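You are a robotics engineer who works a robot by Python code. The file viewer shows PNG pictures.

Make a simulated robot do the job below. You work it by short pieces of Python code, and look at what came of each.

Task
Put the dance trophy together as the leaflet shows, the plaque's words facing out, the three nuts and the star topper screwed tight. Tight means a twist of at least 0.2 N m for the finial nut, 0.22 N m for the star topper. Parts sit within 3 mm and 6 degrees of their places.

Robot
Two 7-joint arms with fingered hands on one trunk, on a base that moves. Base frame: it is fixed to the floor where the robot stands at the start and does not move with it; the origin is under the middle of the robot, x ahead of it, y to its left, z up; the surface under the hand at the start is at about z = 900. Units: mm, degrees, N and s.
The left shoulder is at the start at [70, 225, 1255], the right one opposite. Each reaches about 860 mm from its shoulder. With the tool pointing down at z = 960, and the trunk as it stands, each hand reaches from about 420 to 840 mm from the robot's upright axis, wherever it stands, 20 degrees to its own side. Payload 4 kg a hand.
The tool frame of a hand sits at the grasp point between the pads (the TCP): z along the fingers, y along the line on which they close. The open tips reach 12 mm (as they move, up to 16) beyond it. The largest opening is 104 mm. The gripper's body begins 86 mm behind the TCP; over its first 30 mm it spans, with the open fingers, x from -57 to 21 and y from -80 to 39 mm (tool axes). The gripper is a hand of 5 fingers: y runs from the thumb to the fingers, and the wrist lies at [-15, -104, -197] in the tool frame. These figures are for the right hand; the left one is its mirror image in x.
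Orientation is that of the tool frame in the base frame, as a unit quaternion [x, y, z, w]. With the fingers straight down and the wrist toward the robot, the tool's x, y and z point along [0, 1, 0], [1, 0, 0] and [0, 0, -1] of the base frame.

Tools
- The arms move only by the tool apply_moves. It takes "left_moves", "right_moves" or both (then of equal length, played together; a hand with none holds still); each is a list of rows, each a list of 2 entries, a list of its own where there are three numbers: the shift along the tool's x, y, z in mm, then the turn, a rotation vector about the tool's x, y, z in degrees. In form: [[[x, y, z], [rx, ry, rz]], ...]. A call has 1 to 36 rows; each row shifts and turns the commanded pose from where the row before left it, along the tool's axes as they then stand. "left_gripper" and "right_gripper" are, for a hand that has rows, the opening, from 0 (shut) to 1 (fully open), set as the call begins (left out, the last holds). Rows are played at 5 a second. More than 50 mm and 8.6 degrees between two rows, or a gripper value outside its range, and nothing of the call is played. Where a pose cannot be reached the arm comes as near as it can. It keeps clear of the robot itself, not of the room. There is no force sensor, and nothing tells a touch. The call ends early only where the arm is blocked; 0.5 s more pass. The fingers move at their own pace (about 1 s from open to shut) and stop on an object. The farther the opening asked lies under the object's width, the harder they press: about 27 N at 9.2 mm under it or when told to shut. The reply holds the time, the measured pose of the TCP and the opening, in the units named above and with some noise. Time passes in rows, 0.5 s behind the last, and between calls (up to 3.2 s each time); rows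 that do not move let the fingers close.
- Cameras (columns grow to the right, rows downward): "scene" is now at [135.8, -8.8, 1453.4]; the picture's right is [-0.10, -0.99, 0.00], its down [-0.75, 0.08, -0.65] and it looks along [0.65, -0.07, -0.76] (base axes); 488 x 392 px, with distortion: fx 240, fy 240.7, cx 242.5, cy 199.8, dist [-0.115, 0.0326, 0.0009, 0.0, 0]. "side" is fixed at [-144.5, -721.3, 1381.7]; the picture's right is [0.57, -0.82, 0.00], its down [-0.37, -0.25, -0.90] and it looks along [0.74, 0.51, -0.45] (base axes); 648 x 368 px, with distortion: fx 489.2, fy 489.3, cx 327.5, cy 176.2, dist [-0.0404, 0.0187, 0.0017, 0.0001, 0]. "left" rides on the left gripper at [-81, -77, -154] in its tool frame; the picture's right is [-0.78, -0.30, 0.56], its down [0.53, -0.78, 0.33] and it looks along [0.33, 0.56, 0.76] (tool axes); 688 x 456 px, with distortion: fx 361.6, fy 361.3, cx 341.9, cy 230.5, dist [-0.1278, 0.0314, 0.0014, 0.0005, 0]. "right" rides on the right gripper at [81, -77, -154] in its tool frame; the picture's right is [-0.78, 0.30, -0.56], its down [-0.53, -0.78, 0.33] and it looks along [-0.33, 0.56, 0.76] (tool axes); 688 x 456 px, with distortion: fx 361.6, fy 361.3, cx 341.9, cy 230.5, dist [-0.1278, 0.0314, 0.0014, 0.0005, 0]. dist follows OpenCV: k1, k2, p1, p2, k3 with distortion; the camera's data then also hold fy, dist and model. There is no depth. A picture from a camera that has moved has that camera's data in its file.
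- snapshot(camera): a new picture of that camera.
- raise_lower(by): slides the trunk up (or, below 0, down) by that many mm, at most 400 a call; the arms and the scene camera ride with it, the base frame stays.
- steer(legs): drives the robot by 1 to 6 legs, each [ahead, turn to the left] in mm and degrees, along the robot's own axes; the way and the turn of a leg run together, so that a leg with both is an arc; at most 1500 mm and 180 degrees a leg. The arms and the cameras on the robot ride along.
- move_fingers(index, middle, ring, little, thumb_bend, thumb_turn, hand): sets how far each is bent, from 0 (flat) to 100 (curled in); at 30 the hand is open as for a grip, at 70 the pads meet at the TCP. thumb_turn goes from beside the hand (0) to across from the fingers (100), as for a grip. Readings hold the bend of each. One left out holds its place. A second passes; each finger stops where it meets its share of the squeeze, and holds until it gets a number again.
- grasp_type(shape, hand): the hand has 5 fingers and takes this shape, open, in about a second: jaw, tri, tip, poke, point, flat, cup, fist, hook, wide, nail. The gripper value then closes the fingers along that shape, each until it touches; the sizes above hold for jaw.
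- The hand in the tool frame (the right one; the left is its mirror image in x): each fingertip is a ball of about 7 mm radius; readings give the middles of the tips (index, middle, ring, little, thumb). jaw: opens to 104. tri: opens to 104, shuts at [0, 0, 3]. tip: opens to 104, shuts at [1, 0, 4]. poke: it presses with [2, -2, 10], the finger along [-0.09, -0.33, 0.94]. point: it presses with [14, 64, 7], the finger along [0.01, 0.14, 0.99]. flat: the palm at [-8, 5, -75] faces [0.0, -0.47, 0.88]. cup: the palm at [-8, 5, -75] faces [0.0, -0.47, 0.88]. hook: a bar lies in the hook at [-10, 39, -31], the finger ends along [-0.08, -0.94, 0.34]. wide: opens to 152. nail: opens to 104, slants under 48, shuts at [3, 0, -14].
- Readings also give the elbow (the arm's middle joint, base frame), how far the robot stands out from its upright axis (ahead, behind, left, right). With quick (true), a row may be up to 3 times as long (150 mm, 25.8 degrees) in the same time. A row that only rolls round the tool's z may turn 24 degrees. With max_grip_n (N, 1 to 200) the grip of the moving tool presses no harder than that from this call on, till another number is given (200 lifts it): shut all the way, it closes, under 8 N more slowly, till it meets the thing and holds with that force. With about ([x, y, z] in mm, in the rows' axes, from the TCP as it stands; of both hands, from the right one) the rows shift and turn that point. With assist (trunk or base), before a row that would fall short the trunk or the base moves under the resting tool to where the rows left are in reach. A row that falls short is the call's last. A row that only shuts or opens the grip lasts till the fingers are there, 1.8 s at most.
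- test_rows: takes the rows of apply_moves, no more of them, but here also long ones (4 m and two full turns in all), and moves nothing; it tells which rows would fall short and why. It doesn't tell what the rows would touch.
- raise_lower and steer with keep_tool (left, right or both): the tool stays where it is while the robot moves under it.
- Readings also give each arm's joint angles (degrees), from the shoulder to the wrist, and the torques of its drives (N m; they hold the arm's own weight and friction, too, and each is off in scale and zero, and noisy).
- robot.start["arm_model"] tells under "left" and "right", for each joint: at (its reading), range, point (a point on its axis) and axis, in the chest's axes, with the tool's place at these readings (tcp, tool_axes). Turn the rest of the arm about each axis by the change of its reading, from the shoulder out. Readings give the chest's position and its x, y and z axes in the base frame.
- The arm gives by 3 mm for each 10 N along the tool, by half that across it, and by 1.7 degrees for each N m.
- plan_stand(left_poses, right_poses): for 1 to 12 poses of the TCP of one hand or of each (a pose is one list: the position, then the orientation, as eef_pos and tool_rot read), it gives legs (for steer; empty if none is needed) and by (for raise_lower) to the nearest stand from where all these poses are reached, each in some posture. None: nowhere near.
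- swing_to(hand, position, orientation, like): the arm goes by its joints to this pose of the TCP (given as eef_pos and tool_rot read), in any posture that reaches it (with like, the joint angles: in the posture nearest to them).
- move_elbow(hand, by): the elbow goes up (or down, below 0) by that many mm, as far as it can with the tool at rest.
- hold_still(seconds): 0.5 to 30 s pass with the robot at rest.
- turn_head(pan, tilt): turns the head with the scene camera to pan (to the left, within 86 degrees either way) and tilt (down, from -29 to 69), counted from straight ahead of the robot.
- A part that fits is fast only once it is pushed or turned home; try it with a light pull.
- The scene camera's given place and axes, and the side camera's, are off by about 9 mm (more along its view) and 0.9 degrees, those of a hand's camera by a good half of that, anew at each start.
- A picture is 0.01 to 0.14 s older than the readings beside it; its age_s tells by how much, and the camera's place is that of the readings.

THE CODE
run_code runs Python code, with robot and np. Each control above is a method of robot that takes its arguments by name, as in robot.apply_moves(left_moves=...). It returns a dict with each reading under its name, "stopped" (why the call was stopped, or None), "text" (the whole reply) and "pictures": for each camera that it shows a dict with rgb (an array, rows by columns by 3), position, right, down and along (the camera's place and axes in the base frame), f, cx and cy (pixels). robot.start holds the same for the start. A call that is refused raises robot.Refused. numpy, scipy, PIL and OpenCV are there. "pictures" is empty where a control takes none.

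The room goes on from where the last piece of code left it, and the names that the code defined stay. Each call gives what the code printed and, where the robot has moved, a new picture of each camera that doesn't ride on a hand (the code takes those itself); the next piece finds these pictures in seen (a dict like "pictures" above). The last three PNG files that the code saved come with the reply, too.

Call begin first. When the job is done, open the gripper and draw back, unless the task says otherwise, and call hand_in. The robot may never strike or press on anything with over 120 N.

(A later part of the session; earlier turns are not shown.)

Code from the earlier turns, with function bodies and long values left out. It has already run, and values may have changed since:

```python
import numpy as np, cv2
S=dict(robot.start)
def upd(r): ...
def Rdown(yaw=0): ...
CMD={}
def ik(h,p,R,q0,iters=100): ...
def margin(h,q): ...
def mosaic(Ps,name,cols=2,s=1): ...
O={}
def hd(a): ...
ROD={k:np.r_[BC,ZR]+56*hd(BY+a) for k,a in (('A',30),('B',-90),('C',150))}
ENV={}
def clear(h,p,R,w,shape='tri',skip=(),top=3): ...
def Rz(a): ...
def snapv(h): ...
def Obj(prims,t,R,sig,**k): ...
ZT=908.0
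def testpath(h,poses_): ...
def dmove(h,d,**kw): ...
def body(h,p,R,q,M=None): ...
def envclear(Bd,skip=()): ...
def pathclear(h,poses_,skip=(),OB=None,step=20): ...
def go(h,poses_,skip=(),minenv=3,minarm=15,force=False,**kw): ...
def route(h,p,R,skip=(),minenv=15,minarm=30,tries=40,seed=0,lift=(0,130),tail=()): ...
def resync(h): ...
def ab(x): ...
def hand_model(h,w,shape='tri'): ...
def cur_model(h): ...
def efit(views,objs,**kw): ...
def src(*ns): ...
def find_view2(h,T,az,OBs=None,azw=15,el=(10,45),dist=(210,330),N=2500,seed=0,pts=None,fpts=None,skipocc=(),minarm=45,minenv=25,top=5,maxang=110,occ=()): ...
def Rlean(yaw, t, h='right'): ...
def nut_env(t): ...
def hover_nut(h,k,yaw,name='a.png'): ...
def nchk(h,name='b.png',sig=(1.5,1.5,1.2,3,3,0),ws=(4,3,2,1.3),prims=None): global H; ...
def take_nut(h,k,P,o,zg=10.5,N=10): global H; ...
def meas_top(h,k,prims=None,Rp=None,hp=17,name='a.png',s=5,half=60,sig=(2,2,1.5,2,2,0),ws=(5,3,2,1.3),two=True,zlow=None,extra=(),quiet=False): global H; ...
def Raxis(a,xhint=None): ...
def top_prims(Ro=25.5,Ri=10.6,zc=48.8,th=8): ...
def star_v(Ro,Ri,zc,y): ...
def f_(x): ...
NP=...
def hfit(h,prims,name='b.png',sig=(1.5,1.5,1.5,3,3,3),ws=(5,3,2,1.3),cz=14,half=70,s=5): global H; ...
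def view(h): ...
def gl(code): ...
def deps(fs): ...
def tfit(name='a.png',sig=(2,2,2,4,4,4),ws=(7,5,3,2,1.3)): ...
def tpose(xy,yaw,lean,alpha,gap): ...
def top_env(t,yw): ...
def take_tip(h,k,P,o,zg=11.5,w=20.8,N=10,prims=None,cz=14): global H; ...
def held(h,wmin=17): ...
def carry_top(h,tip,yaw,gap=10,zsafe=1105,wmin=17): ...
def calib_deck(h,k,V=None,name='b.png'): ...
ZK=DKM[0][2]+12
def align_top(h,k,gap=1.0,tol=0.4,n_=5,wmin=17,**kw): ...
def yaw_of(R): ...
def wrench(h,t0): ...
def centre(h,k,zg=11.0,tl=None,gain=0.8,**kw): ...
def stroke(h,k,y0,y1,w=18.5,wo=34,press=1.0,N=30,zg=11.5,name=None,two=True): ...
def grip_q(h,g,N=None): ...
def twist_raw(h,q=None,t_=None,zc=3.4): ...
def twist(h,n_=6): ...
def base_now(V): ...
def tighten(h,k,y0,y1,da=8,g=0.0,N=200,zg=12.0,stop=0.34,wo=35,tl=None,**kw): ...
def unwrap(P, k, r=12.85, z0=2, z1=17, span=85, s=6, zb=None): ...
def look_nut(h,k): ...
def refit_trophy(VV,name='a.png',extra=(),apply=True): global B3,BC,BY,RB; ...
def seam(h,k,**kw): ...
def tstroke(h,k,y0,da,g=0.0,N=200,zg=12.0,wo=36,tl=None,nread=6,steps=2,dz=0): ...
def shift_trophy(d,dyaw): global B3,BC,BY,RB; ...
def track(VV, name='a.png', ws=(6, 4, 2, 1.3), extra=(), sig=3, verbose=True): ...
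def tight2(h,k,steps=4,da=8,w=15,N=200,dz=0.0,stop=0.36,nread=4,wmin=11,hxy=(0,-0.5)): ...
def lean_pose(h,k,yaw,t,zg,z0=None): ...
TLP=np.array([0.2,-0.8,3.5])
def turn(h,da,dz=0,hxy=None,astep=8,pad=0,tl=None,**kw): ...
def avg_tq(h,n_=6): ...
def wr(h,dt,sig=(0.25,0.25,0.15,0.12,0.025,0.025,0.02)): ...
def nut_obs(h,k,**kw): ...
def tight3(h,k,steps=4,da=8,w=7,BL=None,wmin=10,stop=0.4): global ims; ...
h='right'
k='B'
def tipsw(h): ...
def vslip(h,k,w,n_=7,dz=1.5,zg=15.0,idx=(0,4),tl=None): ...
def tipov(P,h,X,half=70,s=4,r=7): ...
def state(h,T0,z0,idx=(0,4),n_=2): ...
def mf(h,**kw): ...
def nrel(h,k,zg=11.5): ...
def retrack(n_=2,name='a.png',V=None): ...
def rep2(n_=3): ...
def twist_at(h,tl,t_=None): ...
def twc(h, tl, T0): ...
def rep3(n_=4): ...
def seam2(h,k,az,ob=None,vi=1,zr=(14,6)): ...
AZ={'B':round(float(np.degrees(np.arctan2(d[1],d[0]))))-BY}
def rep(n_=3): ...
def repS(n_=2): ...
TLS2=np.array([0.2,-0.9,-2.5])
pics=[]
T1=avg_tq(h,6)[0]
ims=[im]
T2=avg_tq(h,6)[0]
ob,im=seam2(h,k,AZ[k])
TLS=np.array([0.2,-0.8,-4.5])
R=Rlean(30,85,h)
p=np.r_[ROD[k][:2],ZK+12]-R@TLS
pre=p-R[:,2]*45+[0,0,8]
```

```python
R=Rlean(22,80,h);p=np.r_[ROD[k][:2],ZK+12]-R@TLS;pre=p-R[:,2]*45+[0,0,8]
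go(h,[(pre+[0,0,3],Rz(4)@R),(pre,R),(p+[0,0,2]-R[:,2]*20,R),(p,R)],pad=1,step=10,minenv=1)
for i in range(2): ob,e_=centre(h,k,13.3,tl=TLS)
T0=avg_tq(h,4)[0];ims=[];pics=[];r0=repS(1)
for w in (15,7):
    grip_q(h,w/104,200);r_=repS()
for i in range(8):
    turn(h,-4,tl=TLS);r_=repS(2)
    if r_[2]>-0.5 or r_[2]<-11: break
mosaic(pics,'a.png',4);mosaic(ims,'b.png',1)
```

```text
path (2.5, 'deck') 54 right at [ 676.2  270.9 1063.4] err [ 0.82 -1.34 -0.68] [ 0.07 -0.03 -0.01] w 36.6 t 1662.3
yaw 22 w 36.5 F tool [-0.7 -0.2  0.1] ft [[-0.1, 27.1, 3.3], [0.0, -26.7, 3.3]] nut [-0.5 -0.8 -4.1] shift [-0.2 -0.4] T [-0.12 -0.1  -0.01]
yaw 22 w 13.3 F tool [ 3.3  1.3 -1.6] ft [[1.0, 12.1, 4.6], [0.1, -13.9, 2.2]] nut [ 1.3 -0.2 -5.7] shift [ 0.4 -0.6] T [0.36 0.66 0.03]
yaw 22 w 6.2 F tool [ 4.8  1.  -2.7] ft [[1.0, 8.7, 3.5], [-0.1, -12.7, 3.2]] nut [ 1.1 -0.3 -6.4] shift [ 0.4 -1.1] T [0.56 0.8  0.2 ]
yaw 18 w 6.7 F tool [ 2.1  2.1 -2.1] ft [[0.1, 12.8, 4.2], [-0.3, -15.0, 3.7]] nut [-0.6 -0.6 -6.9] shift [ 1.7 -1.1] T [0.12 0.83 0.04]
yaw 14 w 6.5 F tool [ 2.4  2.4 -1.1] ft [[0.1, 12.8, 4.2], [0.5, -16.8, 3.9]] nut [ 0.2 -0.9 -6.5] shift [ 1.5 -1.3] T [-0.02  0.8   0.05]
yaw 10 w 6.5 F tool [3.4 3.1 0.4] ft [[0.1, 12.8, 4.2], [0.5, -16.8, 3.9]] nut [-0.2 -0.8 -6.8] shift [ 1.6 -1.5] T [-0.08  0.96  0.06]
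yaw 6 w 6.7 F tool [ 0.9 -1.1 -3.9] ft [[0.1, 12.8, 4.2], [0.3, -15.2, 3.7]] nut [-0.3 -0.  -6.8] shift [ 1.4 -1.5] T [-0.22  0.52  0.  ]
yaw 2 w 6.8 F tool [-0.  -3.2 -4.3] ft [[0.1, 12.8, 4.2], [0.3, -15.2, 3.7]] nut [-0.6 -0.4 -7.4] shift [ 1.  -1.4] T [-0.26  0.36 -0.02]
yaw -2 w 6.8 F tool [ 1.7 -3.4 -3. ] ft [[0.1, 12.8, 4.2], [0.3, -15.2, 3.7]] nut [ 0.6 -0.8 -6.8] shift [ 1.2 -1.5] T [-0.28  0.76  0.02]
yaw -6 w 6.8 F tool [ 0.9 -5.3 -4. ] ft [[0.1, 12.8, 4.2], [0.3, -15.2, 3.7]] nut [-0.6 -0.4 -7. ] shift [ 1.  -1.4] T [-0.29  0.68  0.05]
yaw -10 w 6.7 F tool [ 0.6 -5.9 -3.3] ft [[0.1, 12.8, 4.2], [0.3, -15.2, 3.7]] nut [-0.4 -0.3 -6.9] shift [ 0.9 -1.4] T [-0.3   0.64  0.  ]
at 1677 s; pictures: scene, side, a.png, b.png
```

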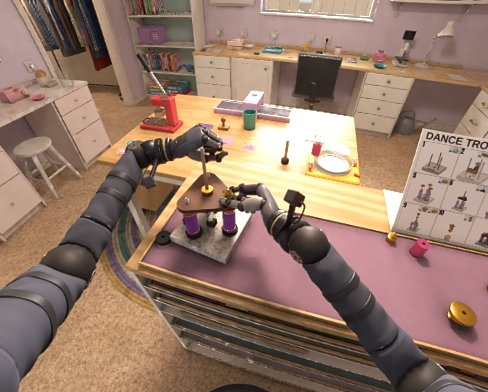

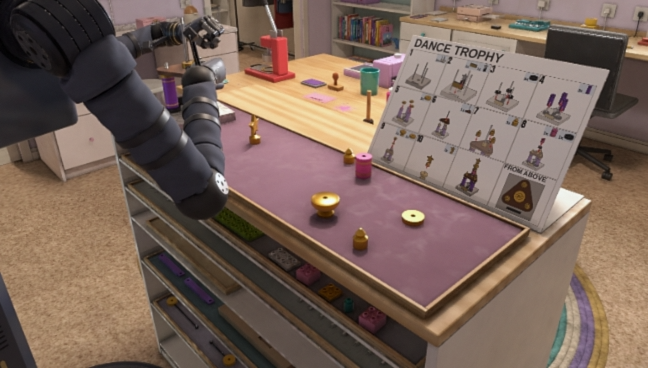

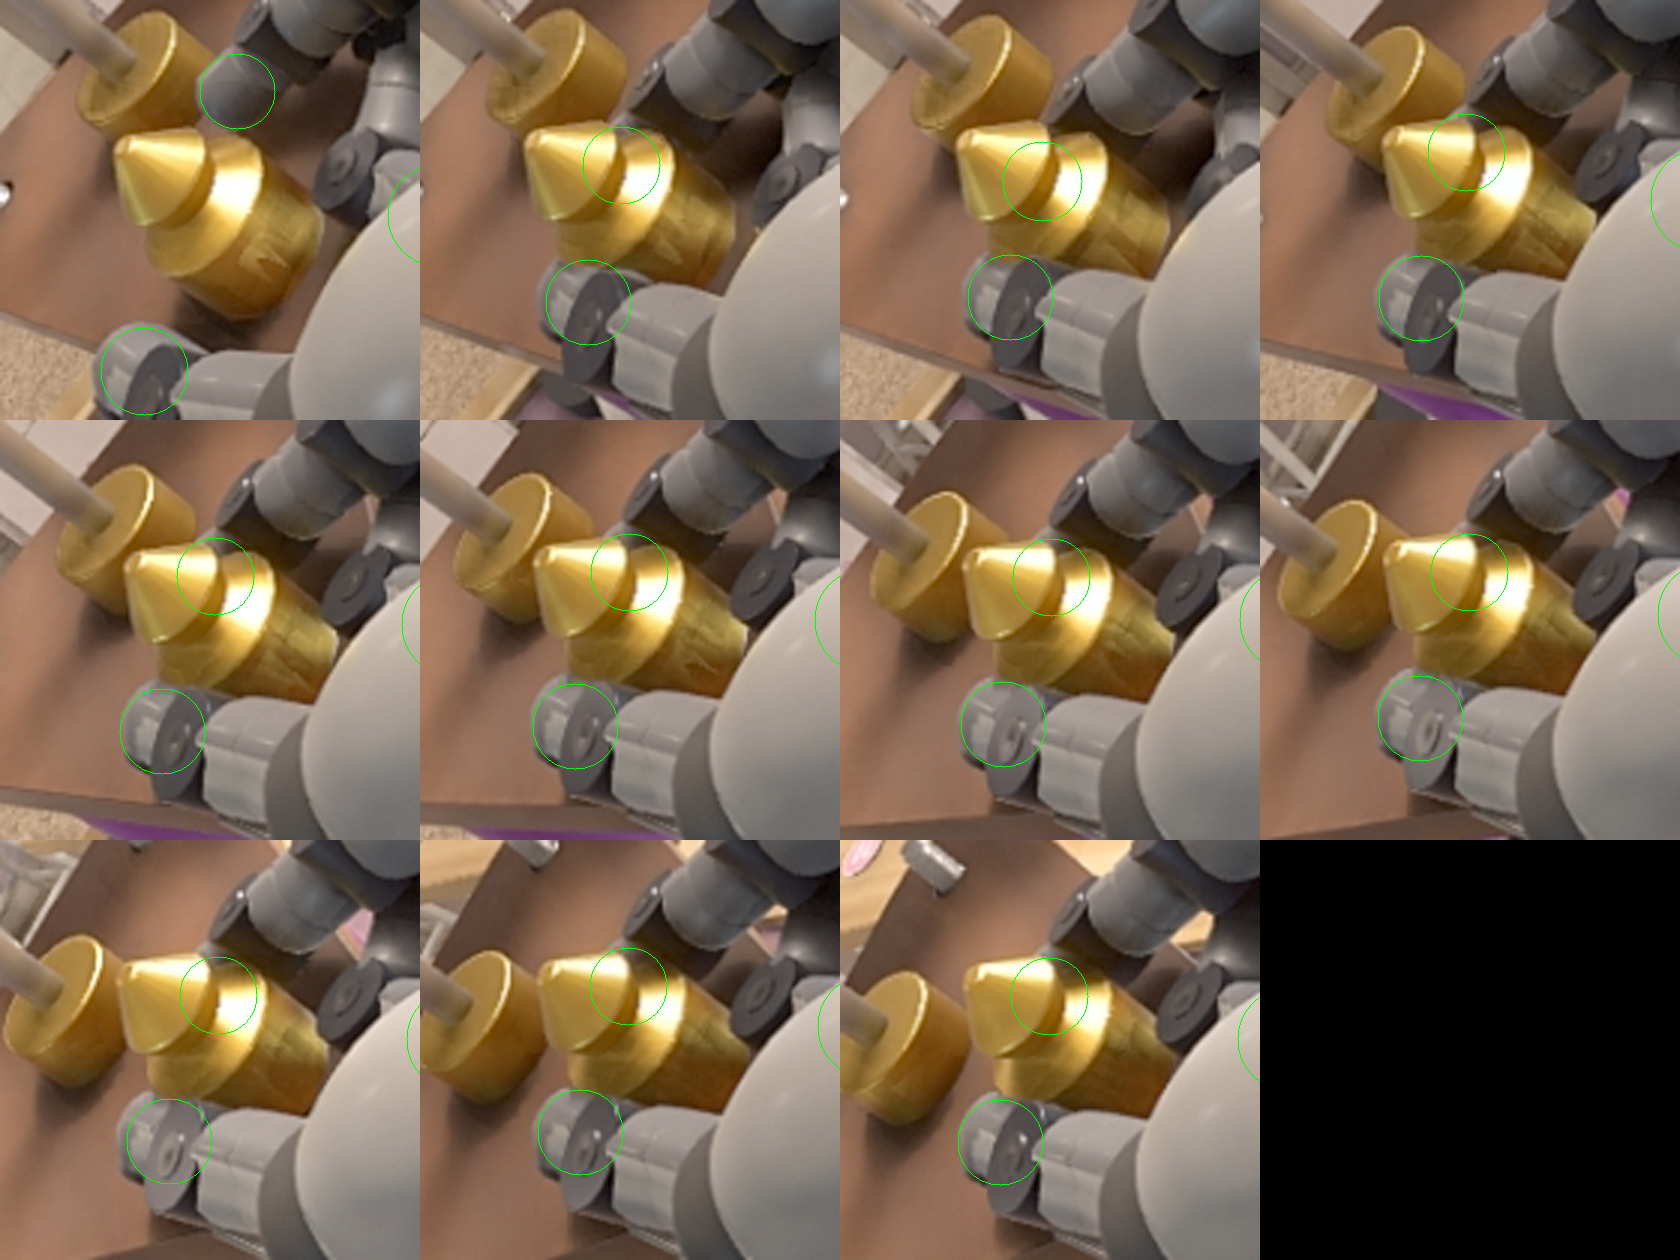

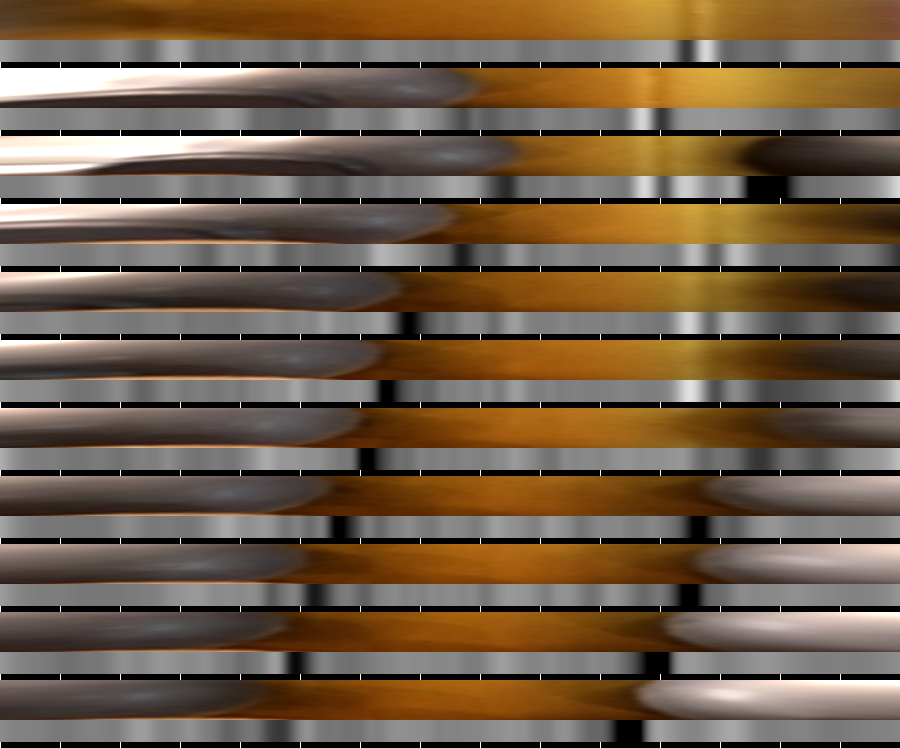

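```python
T1=avg_tq(h,8)[0];grip_q(h,20/104);grip_q(h,38/104);T2=avg_tq(h,8)[0];print(wr(h,T1-T2));ims=[seam2(h,k,AZ[k])[1]]
resync(h);R=CMD[h][1];dmove(h,-R[:,2]*45+[0,0,8],step=12,pad=1);resync(h);resync('left');o=retrack();ims.append(seam2(h,k,AZ[k])[1])
R=Rdown(10);p=np.r_[ROD[k][:2],ZK-1.3+27]-R@TLP
go(h,route(h,p+[0,0,35],R,tail=[(p,R)],minenv=8,minarm=15),pad=1,step=20,minarm=12);resync(h);go(h,[(p+[0,0,20],R),(p,R)],pad=1,step=12,minenv=1)
zc=27
for zg in (27,24,21,18,16,14,12,10):
    dmove(h,[0,0,zg-zc],verbose=False);zc=zg;centre(h,k,zg)
    grip_q(h,0,3);upd(robot.hold_still(seconds=1.0));ft=np.array(S[h+'_fingertips']);r_=nrel(h,k,0)
    print(zg,'w',S[h+'_gripper_width'],'sep',round(ft[0,1]-ft[4,1],1),ft[0],ft[4],'tip z',np.round(r_[2]-ft[[0,4],2],1),'nut xy',np.round(r_[:2],1))
    grip_q(h,33/104,3)
ims.append(seam2(h,k,AZ[k])[1]);mosaic(ims,'b.png',1)
```

```text
(array([ 0.45, -1.73,  0.4 ]), np.float64(-0.04402990301847568), 0.03904023396656221, np.float64(0.1261842562378455))
right at [ 669.4  227.  1078.9] err [-0.41 -1.06 -1.94] [ 0.13  0.1  -0.15] w 36.2 t 1687.3
trophy at [694.51 320.01] -19.3 deck rel [0.29 0.59]
cams [[-0.16, -0.61, 0.26], [0.18, 0.66, 0.67]]
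base t [694.42 319.66 933.47] d [-0.09 -0.35 -0.13 -0.   -0.    0.03] sd [0.43 0.42 0.07 0.   0.   0.06] inl [(0, 174, 206), (1, 98, 125)]
deck t [ 694.55  319.85 1041.16] d [-0.25 -0.76  0.1   0.    0.    0.05] sd [0.42 0.42 0.07 0.   0.   0.06] inl [(0, 365, 401), (1, 172, 194)]
trophy at [694.42 319.66] -19.28 deck rel [0.13 0.18]
path (18.0, 'nB') 48 right at [ 675.2  265.8 1117.6] err [-1.55 -0.95  0.34] [0.16 0.01 0.39] w 36.2 t 1690.4
path (7.4, 'nB') 42 right at [ 677.2  269.1 1081.5] err [ 0.45  2.35 -0.76] [ 0.18 -0.15 -0.02] w 36.2 t 1691.9
27 w 12.2 sep 29.0 [ 0.3 12.7  4.8] [ -0.2 -16.3   3.1] tip z [25.4 27.1] nut xy [-0.3 -1.1]
24 w 14.7 sep 28.9 [ 1.  13.4  3.8] [ -0.2 -15.5   3.5] tip z [23.4 23.7] nut xy [ 0.1 -0.8]
21 w 18.7 sep 31.2 [ 1.3 14.3  3. ] [ -0.1 -16.9   2.8] tip z [22.8 23. ] nut xy [ 0.2 -1.1]
18 w 20.6 sep 36.8 [ 1.4 16.8  4.1] [ -0.4 -20.    4. ] tip z [18.3 18.4] nut xy [ 0.8 -0.8]
16 w 21.3 sep 36.1 [ 0.4 17.4  3.5] [  0.5 -18.7   2.1] tip z [15.  16.4] nut xy [-0.1 -0.3]
14 w 19.1 sep 35.6 [ 0.9 16.7  4.1] [  0.9 -18.9   2.4] tip z [13.3 15. ] nut xy [ 0.7 -0.7]
12 w 19.2 sep 35.6 [ 0.1 15.6  4.3] [  0.5 -20.    2.8] tip z [11.4 12.9] nut xy [ 0.6 -1.2]
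10 w 20.9 sep 35.5 [ 0.  16.8  4.4] [  0.9 -18.7   3.4] tip z [ 9.4 10.4] nut xy [ 0.3 -0.7]
at 1729 s; pictures: scene, side, a.png, b.png
```

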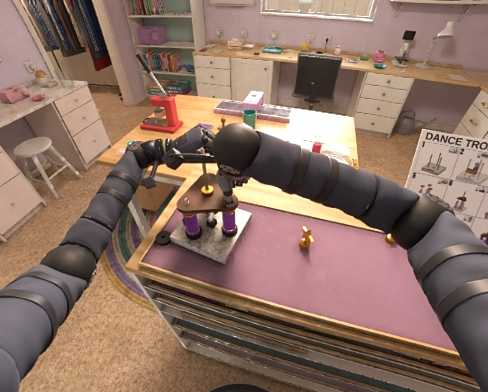

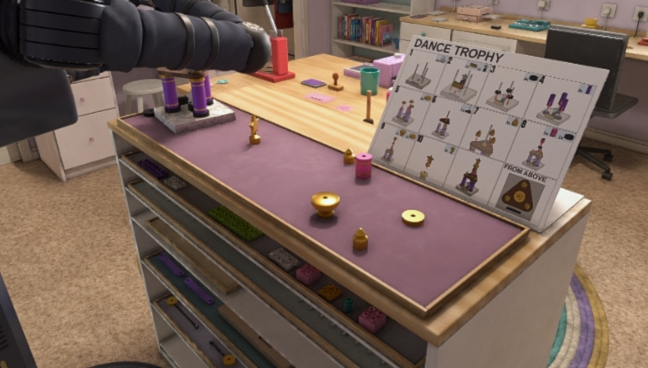

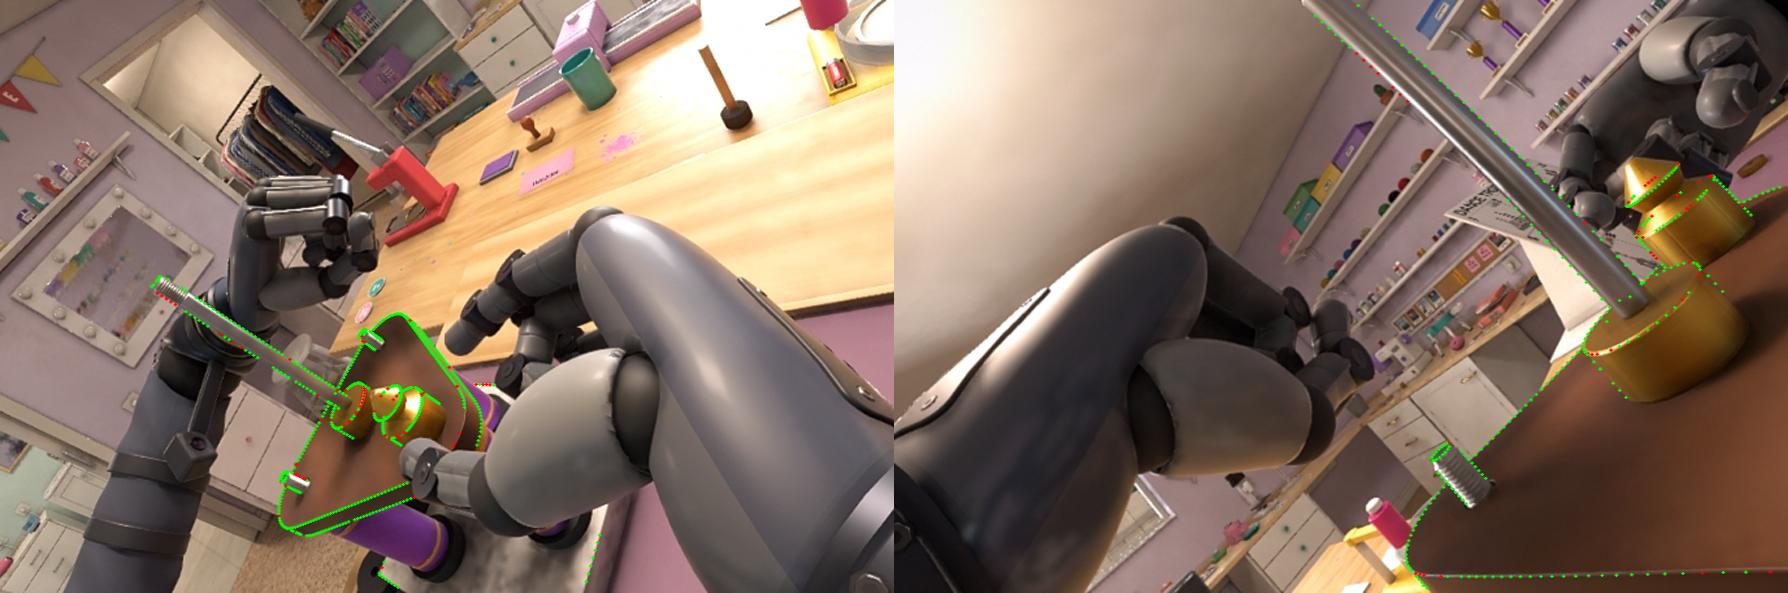

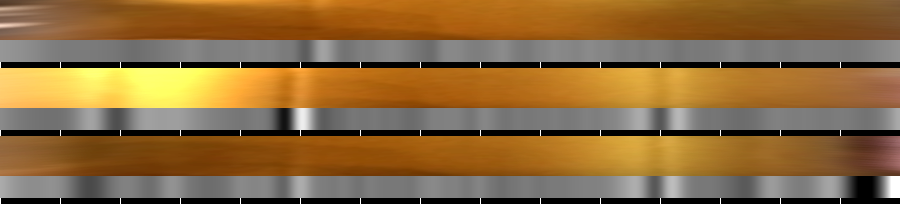

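```python
grip_q(h,38/104,200);dmove(h,[0,0,55],step=15,pad=1)
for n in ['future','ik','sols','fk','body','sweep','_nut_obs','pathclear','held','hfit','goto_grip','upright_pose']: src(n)
print({k_:v for k_,v in S.items() if not k_.startswith(('left','right'))})
```

```text
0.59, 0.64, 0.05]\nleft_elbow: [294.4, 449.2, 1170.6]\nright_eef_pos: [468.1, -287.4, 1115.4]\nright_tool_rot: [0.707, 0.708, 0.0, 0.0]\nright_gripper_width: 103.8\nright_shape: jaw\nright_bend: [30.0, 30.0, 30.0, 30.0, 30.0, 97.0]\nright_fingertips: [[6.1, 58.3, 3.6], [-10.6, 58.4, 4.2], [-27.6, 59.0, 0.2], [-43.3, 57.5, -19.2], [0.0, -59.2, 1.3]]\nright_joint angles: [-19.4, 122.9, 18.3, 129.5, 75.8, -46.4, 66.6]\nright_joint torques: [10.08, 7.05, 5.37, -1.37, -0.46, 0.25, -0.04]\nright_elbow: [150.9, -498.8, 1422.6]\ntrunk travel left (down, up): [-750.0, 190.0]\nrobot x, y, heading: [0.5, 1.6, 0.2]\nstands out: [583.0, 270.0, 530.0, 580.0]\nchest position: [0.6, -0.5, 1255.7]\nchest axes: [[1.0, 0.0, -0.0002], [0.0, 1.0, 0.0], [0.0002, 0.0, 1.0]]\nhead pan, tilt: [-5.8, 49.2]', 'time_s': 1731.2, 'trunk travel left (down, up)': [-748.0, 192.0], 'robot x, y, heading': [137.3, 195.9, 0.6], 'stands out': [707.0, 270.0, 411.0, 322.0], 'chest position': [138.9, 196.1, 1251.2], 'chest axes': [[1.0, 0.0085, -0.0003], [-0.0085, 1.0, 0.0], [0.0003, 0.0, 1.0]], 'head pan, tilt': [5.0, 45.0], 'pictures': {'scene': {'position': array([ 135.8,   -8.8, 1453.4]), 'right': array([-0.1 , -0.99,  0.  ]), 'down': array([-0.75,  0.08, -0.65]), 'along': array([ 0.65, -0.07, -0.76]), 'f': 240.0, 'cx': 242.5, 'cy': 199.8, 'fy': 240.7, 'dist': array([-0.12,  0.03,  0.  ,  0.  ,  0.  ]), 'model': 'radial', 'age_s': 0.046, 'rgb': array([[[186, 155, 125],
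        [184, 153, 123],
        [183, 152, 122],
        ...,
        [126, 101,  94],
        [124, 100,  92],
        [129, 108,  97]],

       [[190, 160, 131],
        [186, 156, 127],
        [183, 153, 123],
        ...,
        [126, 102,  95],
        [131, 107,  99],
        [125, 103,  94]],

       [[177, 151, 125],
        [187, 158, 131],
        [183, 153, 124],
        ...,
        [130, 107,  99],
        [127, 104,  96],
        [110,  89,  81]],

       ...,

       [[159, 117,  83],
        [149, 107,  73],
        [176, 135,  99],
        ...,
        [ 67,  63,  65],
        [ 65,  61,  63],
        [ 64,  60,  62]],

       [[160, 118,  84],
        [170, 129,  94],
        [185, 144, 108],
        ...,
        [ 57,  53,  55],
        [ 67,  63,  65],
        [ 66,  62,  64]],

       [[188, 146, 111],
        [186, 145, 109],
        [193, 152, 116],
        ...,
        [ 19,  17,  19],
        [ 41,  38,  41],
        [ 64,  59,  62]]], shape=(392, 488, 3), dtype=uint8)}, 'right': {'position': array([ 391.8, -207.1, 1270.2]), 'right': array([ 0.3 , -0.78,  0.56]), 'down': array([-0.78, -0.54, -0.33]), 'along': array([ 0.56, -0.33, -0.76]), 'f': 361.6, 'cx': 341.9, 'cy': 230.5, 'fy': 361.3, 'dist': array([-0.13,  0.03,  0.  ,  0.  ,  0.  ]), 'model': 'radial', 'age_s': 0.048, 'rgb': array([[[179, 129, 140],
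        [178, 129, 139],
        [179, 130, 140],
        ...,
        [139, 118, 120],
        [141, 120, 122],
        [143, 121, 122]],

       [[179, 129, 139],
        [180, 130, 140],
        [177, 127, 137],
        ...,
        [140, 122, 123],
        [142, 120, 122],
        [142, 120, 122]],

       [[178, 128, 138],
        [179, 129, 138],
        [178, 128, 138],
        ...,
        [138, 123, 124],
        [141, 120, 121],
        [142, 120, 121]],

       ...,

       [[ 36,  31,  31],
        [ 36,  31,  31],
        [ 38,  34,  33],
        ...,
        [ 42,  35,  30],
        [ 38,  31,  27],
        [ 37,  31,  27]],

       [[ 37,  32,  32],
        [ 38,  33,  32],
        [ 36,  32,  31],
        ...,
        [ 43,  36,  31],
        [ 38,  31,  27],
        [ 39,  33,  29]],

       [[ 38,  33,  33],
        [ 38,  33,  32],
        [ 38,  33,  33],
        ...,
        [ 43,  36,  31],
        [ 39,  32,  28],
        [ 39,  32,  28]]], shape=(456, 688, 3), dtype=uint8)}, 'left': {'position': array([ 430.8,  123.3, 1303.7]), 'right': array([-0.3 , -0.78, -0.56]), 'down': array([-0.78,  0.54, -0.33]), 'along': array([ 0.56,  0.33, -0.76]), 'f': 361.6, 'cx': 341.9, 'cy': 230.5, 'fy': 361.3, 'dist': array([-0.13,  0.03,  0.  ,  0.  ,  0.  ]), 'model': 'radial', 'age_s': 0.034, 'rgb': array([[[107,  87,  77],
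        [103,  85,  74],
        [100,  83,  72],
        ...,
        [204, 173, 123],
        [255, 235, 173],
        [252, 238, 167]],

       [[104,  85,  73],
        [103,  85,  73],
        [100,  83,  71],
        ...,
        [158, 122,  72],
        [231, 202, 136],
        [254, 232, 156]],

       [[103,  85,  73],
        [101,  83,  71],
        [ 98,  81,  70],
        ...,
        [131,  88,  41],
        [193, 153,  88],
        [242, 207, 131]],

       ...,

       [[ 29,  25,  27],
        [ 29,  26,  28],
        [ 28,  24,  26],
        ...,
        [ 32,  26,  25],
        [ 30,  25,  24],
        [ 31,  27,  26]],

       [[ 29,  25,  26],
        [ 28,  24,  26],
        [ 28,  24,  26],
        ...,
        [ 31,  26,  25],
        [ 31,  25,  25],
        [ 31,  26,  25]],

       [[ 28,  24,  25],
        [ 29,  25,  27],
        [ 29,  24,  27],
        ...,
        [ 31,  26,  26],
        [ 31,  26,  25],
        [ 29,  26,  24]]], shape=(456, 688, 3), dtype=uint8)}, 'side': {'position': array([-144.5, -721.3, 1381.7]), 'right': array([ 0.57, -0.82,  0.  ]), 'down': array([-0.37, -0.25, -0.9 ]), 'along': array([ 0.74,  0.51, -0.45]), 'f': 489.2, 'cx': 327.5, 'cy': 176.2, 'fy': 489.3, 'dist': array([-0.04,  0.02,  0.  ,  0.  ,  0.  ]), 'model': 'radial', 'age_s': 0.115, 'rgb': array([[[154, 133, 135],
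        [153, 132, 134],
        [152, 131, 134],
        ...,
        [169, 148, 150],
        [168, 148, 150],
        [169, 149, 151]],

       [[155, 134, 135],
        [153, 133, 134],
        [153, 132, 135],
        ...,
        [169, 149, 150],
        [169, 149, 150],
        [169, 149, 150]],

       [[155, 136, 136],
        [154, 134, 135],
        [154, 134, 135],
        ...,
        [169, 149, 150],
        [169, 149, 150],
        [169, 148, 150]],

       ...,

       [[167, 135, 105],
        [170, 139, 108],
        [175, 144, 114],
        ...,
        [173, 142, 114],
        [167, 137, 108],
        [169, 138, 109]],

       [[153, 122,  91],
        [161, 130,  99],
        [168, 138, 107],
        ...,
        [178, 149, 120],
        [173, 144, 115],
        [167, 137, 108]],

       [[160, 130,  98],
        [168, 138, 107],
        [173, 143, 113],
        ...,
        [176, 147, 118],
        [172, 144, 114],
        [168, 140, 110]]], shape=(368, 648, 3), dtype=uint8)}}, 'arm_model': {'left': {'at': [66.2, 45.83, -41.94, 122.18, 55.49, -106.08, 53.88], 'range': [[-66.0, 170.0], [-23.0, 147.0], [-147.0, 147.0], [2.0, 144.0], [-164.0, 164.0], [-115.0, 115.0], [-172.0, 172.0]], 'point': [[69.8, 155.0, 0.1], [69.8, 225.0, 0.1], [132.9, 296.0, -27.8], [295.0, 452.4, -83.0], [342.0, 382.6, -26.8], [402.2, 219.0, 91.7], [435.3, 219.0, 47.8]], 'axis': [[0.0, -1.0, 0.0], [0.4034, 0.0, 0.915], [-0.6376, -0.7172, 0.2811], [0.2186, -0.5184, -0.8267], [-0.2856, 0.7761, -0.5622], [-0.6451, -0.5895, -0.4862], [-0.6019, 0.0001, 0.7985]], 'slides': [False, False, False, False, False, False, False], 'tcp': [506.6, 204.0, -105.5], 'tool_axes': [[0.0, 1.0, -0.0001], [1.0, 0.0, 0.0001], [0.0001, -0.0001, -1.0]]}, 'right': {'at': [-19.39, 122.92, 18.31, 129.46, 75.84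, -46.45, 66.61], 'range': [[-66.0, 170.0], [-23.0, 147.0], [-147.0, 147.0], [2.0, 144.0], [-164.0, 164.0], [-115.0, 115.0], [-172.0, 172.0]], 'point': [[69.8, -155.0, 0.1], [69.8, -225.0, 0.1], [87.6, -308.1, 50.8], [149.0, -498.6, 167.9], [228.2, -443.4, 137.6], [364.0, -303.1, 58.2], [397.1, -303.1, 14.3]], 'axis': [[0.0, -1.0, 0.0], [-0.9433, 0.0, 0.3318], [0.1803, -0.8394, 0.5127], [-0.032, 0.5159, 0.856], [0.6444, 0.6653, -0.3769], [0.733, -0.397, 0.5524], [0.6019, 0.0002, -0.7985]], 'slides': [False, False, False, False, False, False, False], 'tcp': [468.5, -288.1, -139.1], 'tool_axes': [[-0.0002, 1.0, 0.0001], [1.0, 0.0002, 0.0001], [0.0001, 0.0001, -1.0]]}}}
at 1731 s; pictures: scene, side
```

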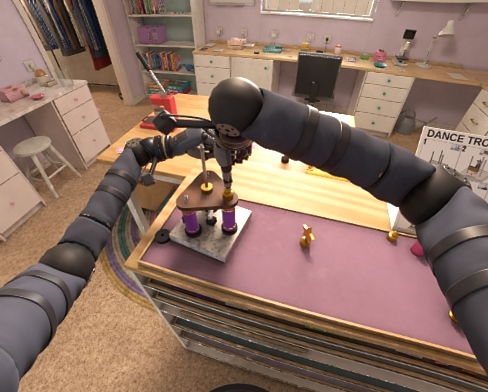

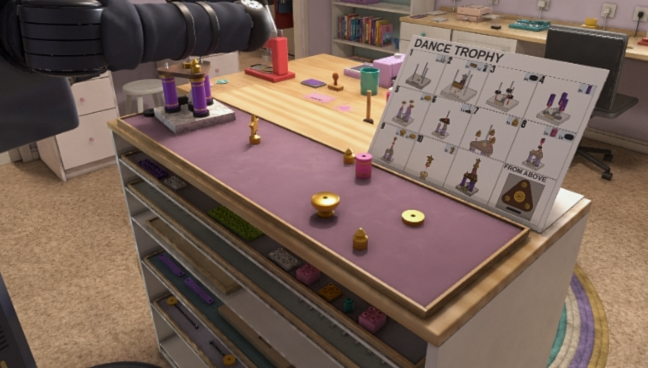

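```python
import contextlib
@contextlib.contextmanager
def at_stand(x,y,th,z=None):
    sv=(S['chest position'],S['chest axes'],S['robot x, y, heading'])
    S['chest position']=[x,y,sv[0][2] if z is None else z];S['chest axes']=Rz(th).T.tolist();S['robot x, y, heading']=[x,y,th]
    try: yield
    finally: S['chest position'],S['chest axes'],S['robot x, y, heading']=sv
QN={'left':np.array([95,15,-90,95,65,-80,85.])*[1,1,1,1,1,1,1],'right':np.array([98.7,13.35,-96.8,100.1,61.1,-73.9,78.6])}
MT={hh:hand_model(hh,34,'tip') for hh in ('left','right')}
def yrange(h,k,ys,lean=0,zg=11.5,tl=(0,-0.8,3.5),mg=6,env=1.5,q0=None,z0=None,skip=()):
    ok_=[];q=QN[h] if q0 is None else q0
    for y in ys:
        R=Rlean(y,lean,h);p=np.r_[ROD[k][:2],(ZK-1.3 if z0 is None else z0)+zg]-R@np.array(tl)
        q1,ok=ik(h,p,R,q,40)
        if not ok or margin(h,q1).min()<mg:
            for qq in (QN[h],np.array([45,22,-49,80,120,-45,10.])):
                q1,ok=ik(h,p,R,qq,60)
                if ok and margin(h,q1).min()>=mg: break
        if ok and margin(h,q1).min()>=mg:
            q=q1
            if envclear(body(h,p,R,q,MT[h]),('n'+k,'rod'+k)+tuple(skip))[0]>env: ok_.append(int(y))
    return (ok_[0],ok_[-1],len(ok_)) if ok_ else None
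for x,y,th in [(137,196,0.6),(137,196,20),(120,100,20),(120,100,35),(100,0,30),(100,0,45),(150,260,15),(150,260,30)]:
    with at_stand(x,y,th):
        print((x,y,th),'base',round(envclear(np.array([[x,y,150,285.]]),('floor',))[0]),'L-C',yrange('left','C',range(-20,100,8)),'R-A',yrange('right','A',range(40,160,8)),'L-A',yrange('left','A',range(-150,-10,8)),
              'sideL-A',yrange('left','A',range(-100,0,8),80,13.3,(0,-.8,-4.5),env=0.5),'sideL-C',yrange('left','C',range(-40,80,8),80,13.3,(0,-.8,-4.5),env=0.5))
```

```text
(137, 196, 0.6) base 45 L-C (-20, 52, 10) R-A (40, 104, 9) L-A (-142, -22, 16) sideL-A (-44, -4, 6) sideL-C (-16, 72, 12)
(137, 196, 20) base 45 L-C (-20, 60, 11) R-A (40, 152, 15) L-A (-86, -22, 9) sideL-A (-20, -4, 3) sideL-C (-16, 72, 12)
(120, 100, 20) base 42 L-C (-20, 76, 13) R-A (40, 112, 10) L-A (-70, -22, 7) sideL-A (-12, -4, 2) sideL-C (-16, 56, 10)
(120, 100, 35) base 42 L-C (-20, 84, 14) R-A (40, 152, 15) L-A (-38, -22, 3) sideL-A None sideL-C (-16, 72, 12)
(100, 0, 30) base 42 L-C (-20, 92, 15) R-A (40, 96, 8) L-A (-30, -22, 2) sideL-A None sideL-C (0, 72, 10)
(100, 0, 45) base 42 L-C (-20, 60, 11) R-A (40, 128, 12) L-A None sideL-A None sideL-C (16, 72, 8)
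(150, 260, 15) base 45 L-C (-20, 52, 10) R-A (40, 152, 15) L-A (-102, -22, 11) sideL-A (-28, -4, 4) sideL-C (-16, 72, 12)
(150, 260, 30) base 45 L-C (-20, 52, 10) R-A (40, 152, 15) L-A (-54, -22, 5) sideL-A (-12, -4, 2) sideL-C (-16, 72, 12)
at 1731 s; pictures: none, as the robot has not moved
```

```python
h='right';resync(h);resync('left');SEAT_B_SEAM=293
grip_q(h,40/104,200)
P,o=hover_nut(h,'n1',20);print(o['t'],o['sd'][:3])
```

```text
path (31.4, 'nB') 55 right at [ 691.  -190.8 1061.5] err [-1.29 -0.19  1.5 ] [ 0.    0.   -0.05] w 38.7 t 1735.5
path (23.4, 'n1') 355 right at [ 692.8 -189.8  969.7] err [ 0.51  0.81 -0.3 ] [ 0.    0.   -0.05] w 38.7 t 1736.9
cams [[-0.12, -0.04, 0.21]]
n1 t [ 696.51 -189.24  907.92] d [ 4.22  1.37 -0.08  0.   -0.    0.  ] sd [0.55 0.53 0.28 0.   0.   0.  ] inl [(0, 168, 185)]
[ 696.51 -189.24  907.92] [0.55 0.53 0.28]
at 1737 s; pictures: scene, side, a.png
```

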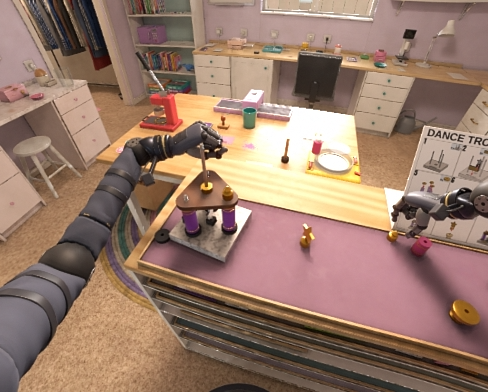

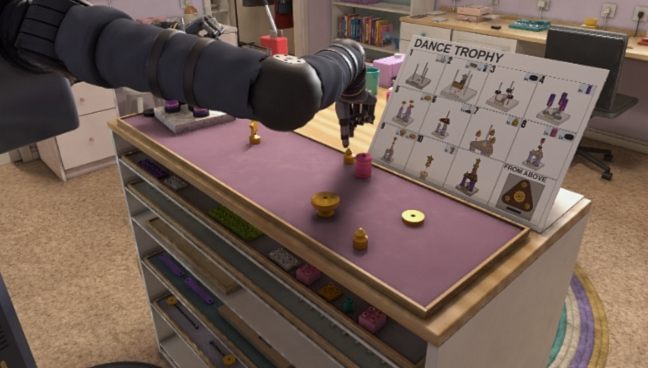

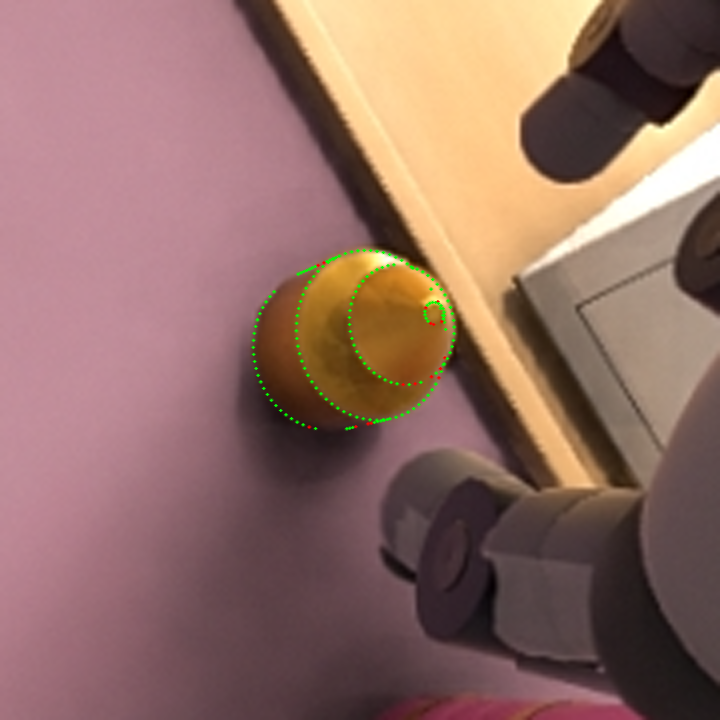

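```python
print(ENV['table'],ENV['mat'],ENV['pk'])
grip_q(h,34/104,200)
for y in (20,35,50,65,80):
    R=Rdown(y);pc=pathclear(h,[(CMD[h][0],R),(np.r_[O['n1'][:2],ZT+11.5]-R@TLP,R)],skip=('n1','mat','table'))
    M=cur_model(h);Hs=np.c_[M[:,:3]@R.T+np.r_[O['n1'][:2],ZT+11.5]-R@TLP,M[:,3]]
    print(y,pc['env'],pc['mg'],clear(h,np.r_[O['n1'][:2],ZT+11.5]-R@TLP,R,skip=('n1',)),'index a',(np.r_[O['n1'][:2],0]+hd(y)*25)@hd(-11.5))
```

```text
[('b', array([678.71, -74.81]), (-11.5, 255, 558), 0, 900.0)] [('b', array([596.92, -58.17]), (-11.5, np.float64(151.52981237282478), 535), 890, 908.0), ('b', array([740.99, -87.49]), (-11.5, 4.5, 535), 890, 917.0)] [('c', array([ 655.62, -252.3 ]), 17, 908.5, np.float64(953.4068968526552))]
Traceback (most recent call last):
  File "code242", line 6, in <module>
    print(y,pc['env'],pc['mg'],clear(h,np.r_[O['n1'][:2],ZT+11.5]-R@TLP,R,skip=('n1',)),'index a',(np.r_[O['n1'][:2],0]+hd(y)*25)@hd(-11.5))
                               ~~~~~^^^^^^^^^^^^^^^^^^^^^^^^^^^^^^^^^^^^^^^^^^^^^^^^^^^
TypeError: clear() missing 1 required positional argument: 'w'
at 1738 s; pictures: scene, side
```

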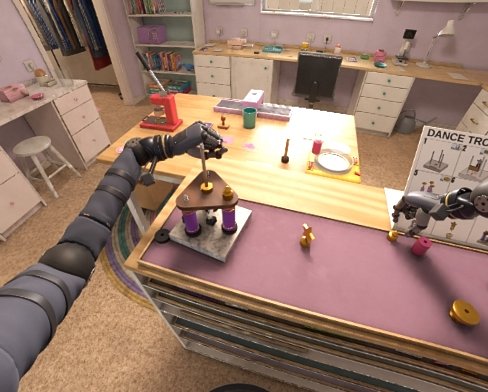

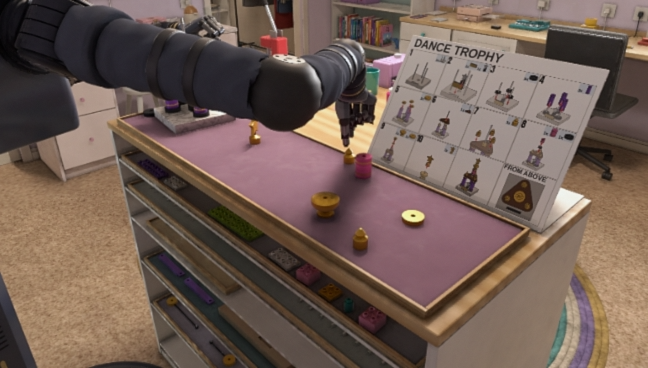

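```python
for y in (20,35,50,65,80):
    R=Rdown(y);p=np.r_[O['n1'][:2],ZT+11.5]-R@TLP;ps=[(CMD[h][0],R),(p,R)];pc=pathclear(h,ps,skip=('n1','mat','table'))
    print(y,pc['env'],pc['mg'],pc['ik'],clear(h,p,R,34,skip=('n1',)),testpath(h,ps)[:40])
```

```text
20 (11.4, 'leaf') 46 True [('mat', -5.5), ('leaf', 6.9), ('table', 11.5)] every row is in reach
35 (10.5, 'leaf') 52 True [('mat', -5.5), ('leaf', 10.5), ('table', 11.5)] every row is in reach
50 (7.9, 'leaf') 50 True [('mat', -5.5), ('leaf', 7.9), ('table', 11.5)] every row is in reach
65 (12.3, 'leaf') 45 True [('mat', -2.8), ('table', 11.5), ('leaf', 12.3)] every row is in reach
80 (17.1, 'leaf') 34 True [('mat', 3.5), ('table', 11.5), ('leaf', 17.1)] every row is in reach
at 1738 s; pictures: scene, side
```

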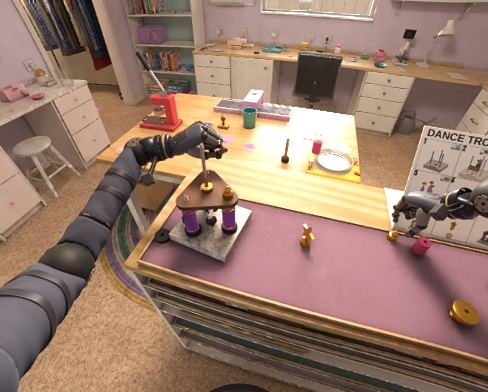

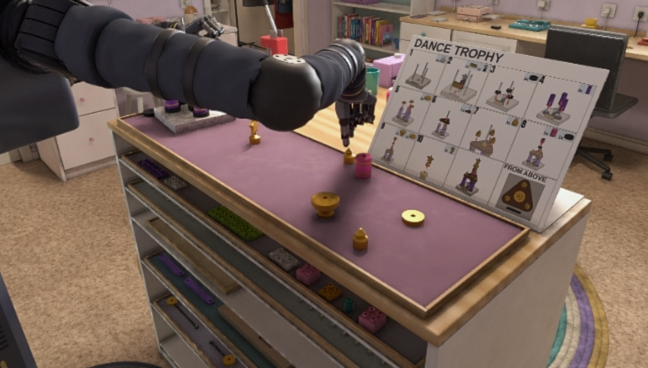

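```python
R=Rdown(80);t=np.r_[O['n1'][:2],ZT];go(h,[(t+[0,0,62],R)],pad=1)
P=snapv(h);o=efit([P],[Obj(NP,t,np.eye(3),[2,2,0.3,0,0,0],self=['n1'],name='n1',step=1)],ws=(6,4,2,1.3),verbose=True)[0]
o=take_tip(h,'n1',P,o)
```

```text
path (20.5, 'n1') 330 right at [ 696.5 -190.4  970.5] err [-0.01 -1.16  0.5 ] [ 0.09 -0.24  0.36] w 33.4 t 1740.1
cams [[-0.01, 0.06, -0.11]]
n1 t [ 696.65 -190.21  908.04] d [ 0.13 -0.98  0.04  0.   -0.   -0.  ] sd [0.53 0.52 0.28 0.   0.   0.  ] inl [(0, 156, 186)]
shift [  0.22   0.42 -41.77]
right at [ 697.4 -189.6  927.7] err [ 0.66 -0.79 -0.53] [-0.01 -0.11  0.24] w 33.4 t 1741.6
part - tips (tool) [ 0.01 -0.79  4.63]
part - tips (tool) [0.79 0.42 0.01]
part - tips (tool) [0.1  0.61 0.82]
right w 21.9 [0.7, 16.7, 3.9] [-8.9, -3.8, -51.8] [-0.1, -17.3, 2.9] None
t 1746.2 grip pt [ 0.26 -0.24  5.2 ] axis [-0.    0.03 -1.  ] at [ 695.83 -190.72  917.47] w 23.9 [0.8, 17.5, 4.1] [-8.6, -4.3, -53.5] [0.3, -17.6, 1.8]
t 1748.3 grip pt [ 0.29 -0.06  5.42] axis [-0.01  0.04 -1.  ] at [ 695.76 -190.59  916.8 ] w 22.8 [0.5, 18.5, 3.6] [-8.0, -2.8, -52.1] [0.1, -18.5, 3.0]
at 1748 s; pictures: scene, side, a.png, b.png
```

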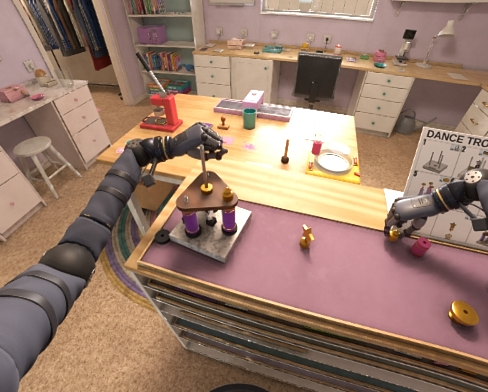

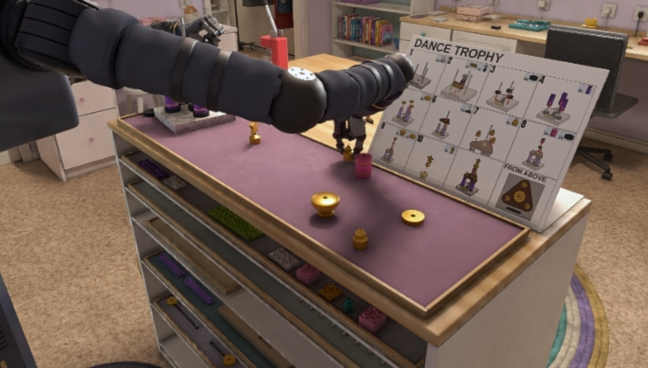

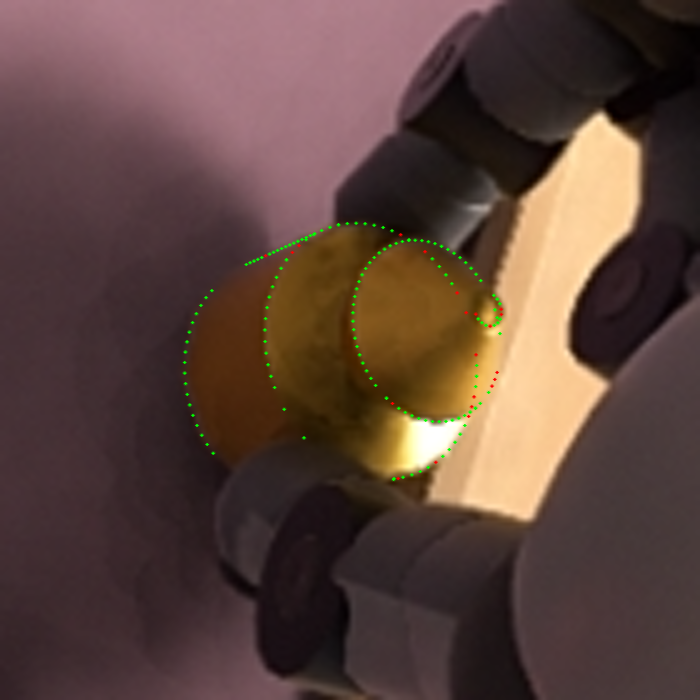

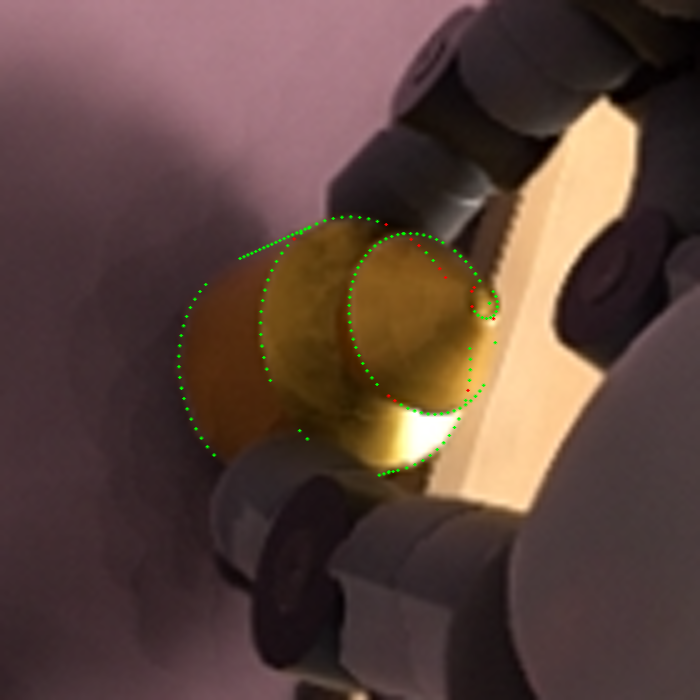

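```python
dmove(h,[0,0,20],step=8,verbose=False);held(h)
k='A';OBs=[];q=np.array(S['right_joint angles'])
for y in (80,60,45,100,110):
    R=Rdown(y);p=np.r_[ROD[k][:2],ZK+12]-R@TLP;q1,ok=ik('right',p,R,q);print(y,ok,margin('right',q1).min(),clear('right',p,R,34,skip=('rodA',)));OBs.append(body('right',p,R,q1,MT['right']))
    if y==80: q=q1
T=np.r_[ROD[k][:2],ZK+12];pts=np.array([T+[0,0,z]+hd(a)*10 for z in (-8,2,14) for a in (30,120,210)])
vw=find_view2('left',T,125,OBs=OBs,azw=30,el=(8,30),dist=(130,220),pts=pts,fpts=[np.r_[ROD['D'][:2],ZK+14],T+[0,0,45]],skipocc=('rodA',),minarm=25,minenv=20,N=4000)
```

```text
80 True 21.251774463955698 [('deck', 4.7), ('gA', 17.4), ('rodD', 27.7)]
60 True 25.408166629552987 [('deck', 4.7), ('gA', 17.4), ('rodD', 18.2)]
45 True 26.02203936622903 [('deck', 4.7), ('rodD', 7.7), ('gA', 17.4)]
100 True 12.238414328252546 [('deck', 4.5), ('gA', 17.4), ('pA', 27.8)]
110 False 0.8393297467088452 [('deck', 4.5), ('gA', 17.4), ('pA', 27.8)]
[796.08 362.86 988.54] {'D': 143, 'az': 127, 'el': 16, 'env': 25, 'arm': 38, 'mg': 53, 'occ': 0.0, 'ang': 61}
[ 805.08  358.59 1000.47] {'D': 141, 'az': 121, 'el': 23, 'env': 25, 'arm': 32, 'mg': 53, 'occ': 0.0, 'ang': 60}
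[ 821.94  405.62 1035.44] {'D': 143, 'az': 141, 'el': 10, 'env': 37, 'arm': 27, 'mg': 53, 'occ': 0.0, 'ang': 47}
[ 797.7   366.17 1001.26] {'D': 148, 'az': 131, 'el': 17, 'env': 24, 'arm': 31, 'mg': 52, 'occ': 0.0, 'ang': 66}
[796.69 378.82 999.91] {'D': 140, 'az': 140, 'el': 21, 'env': 28, 'arm': 34, 'mg': 53, 'occ': 0.0, 'ang': 65}
at 1749 s; pictures: scene, side
```

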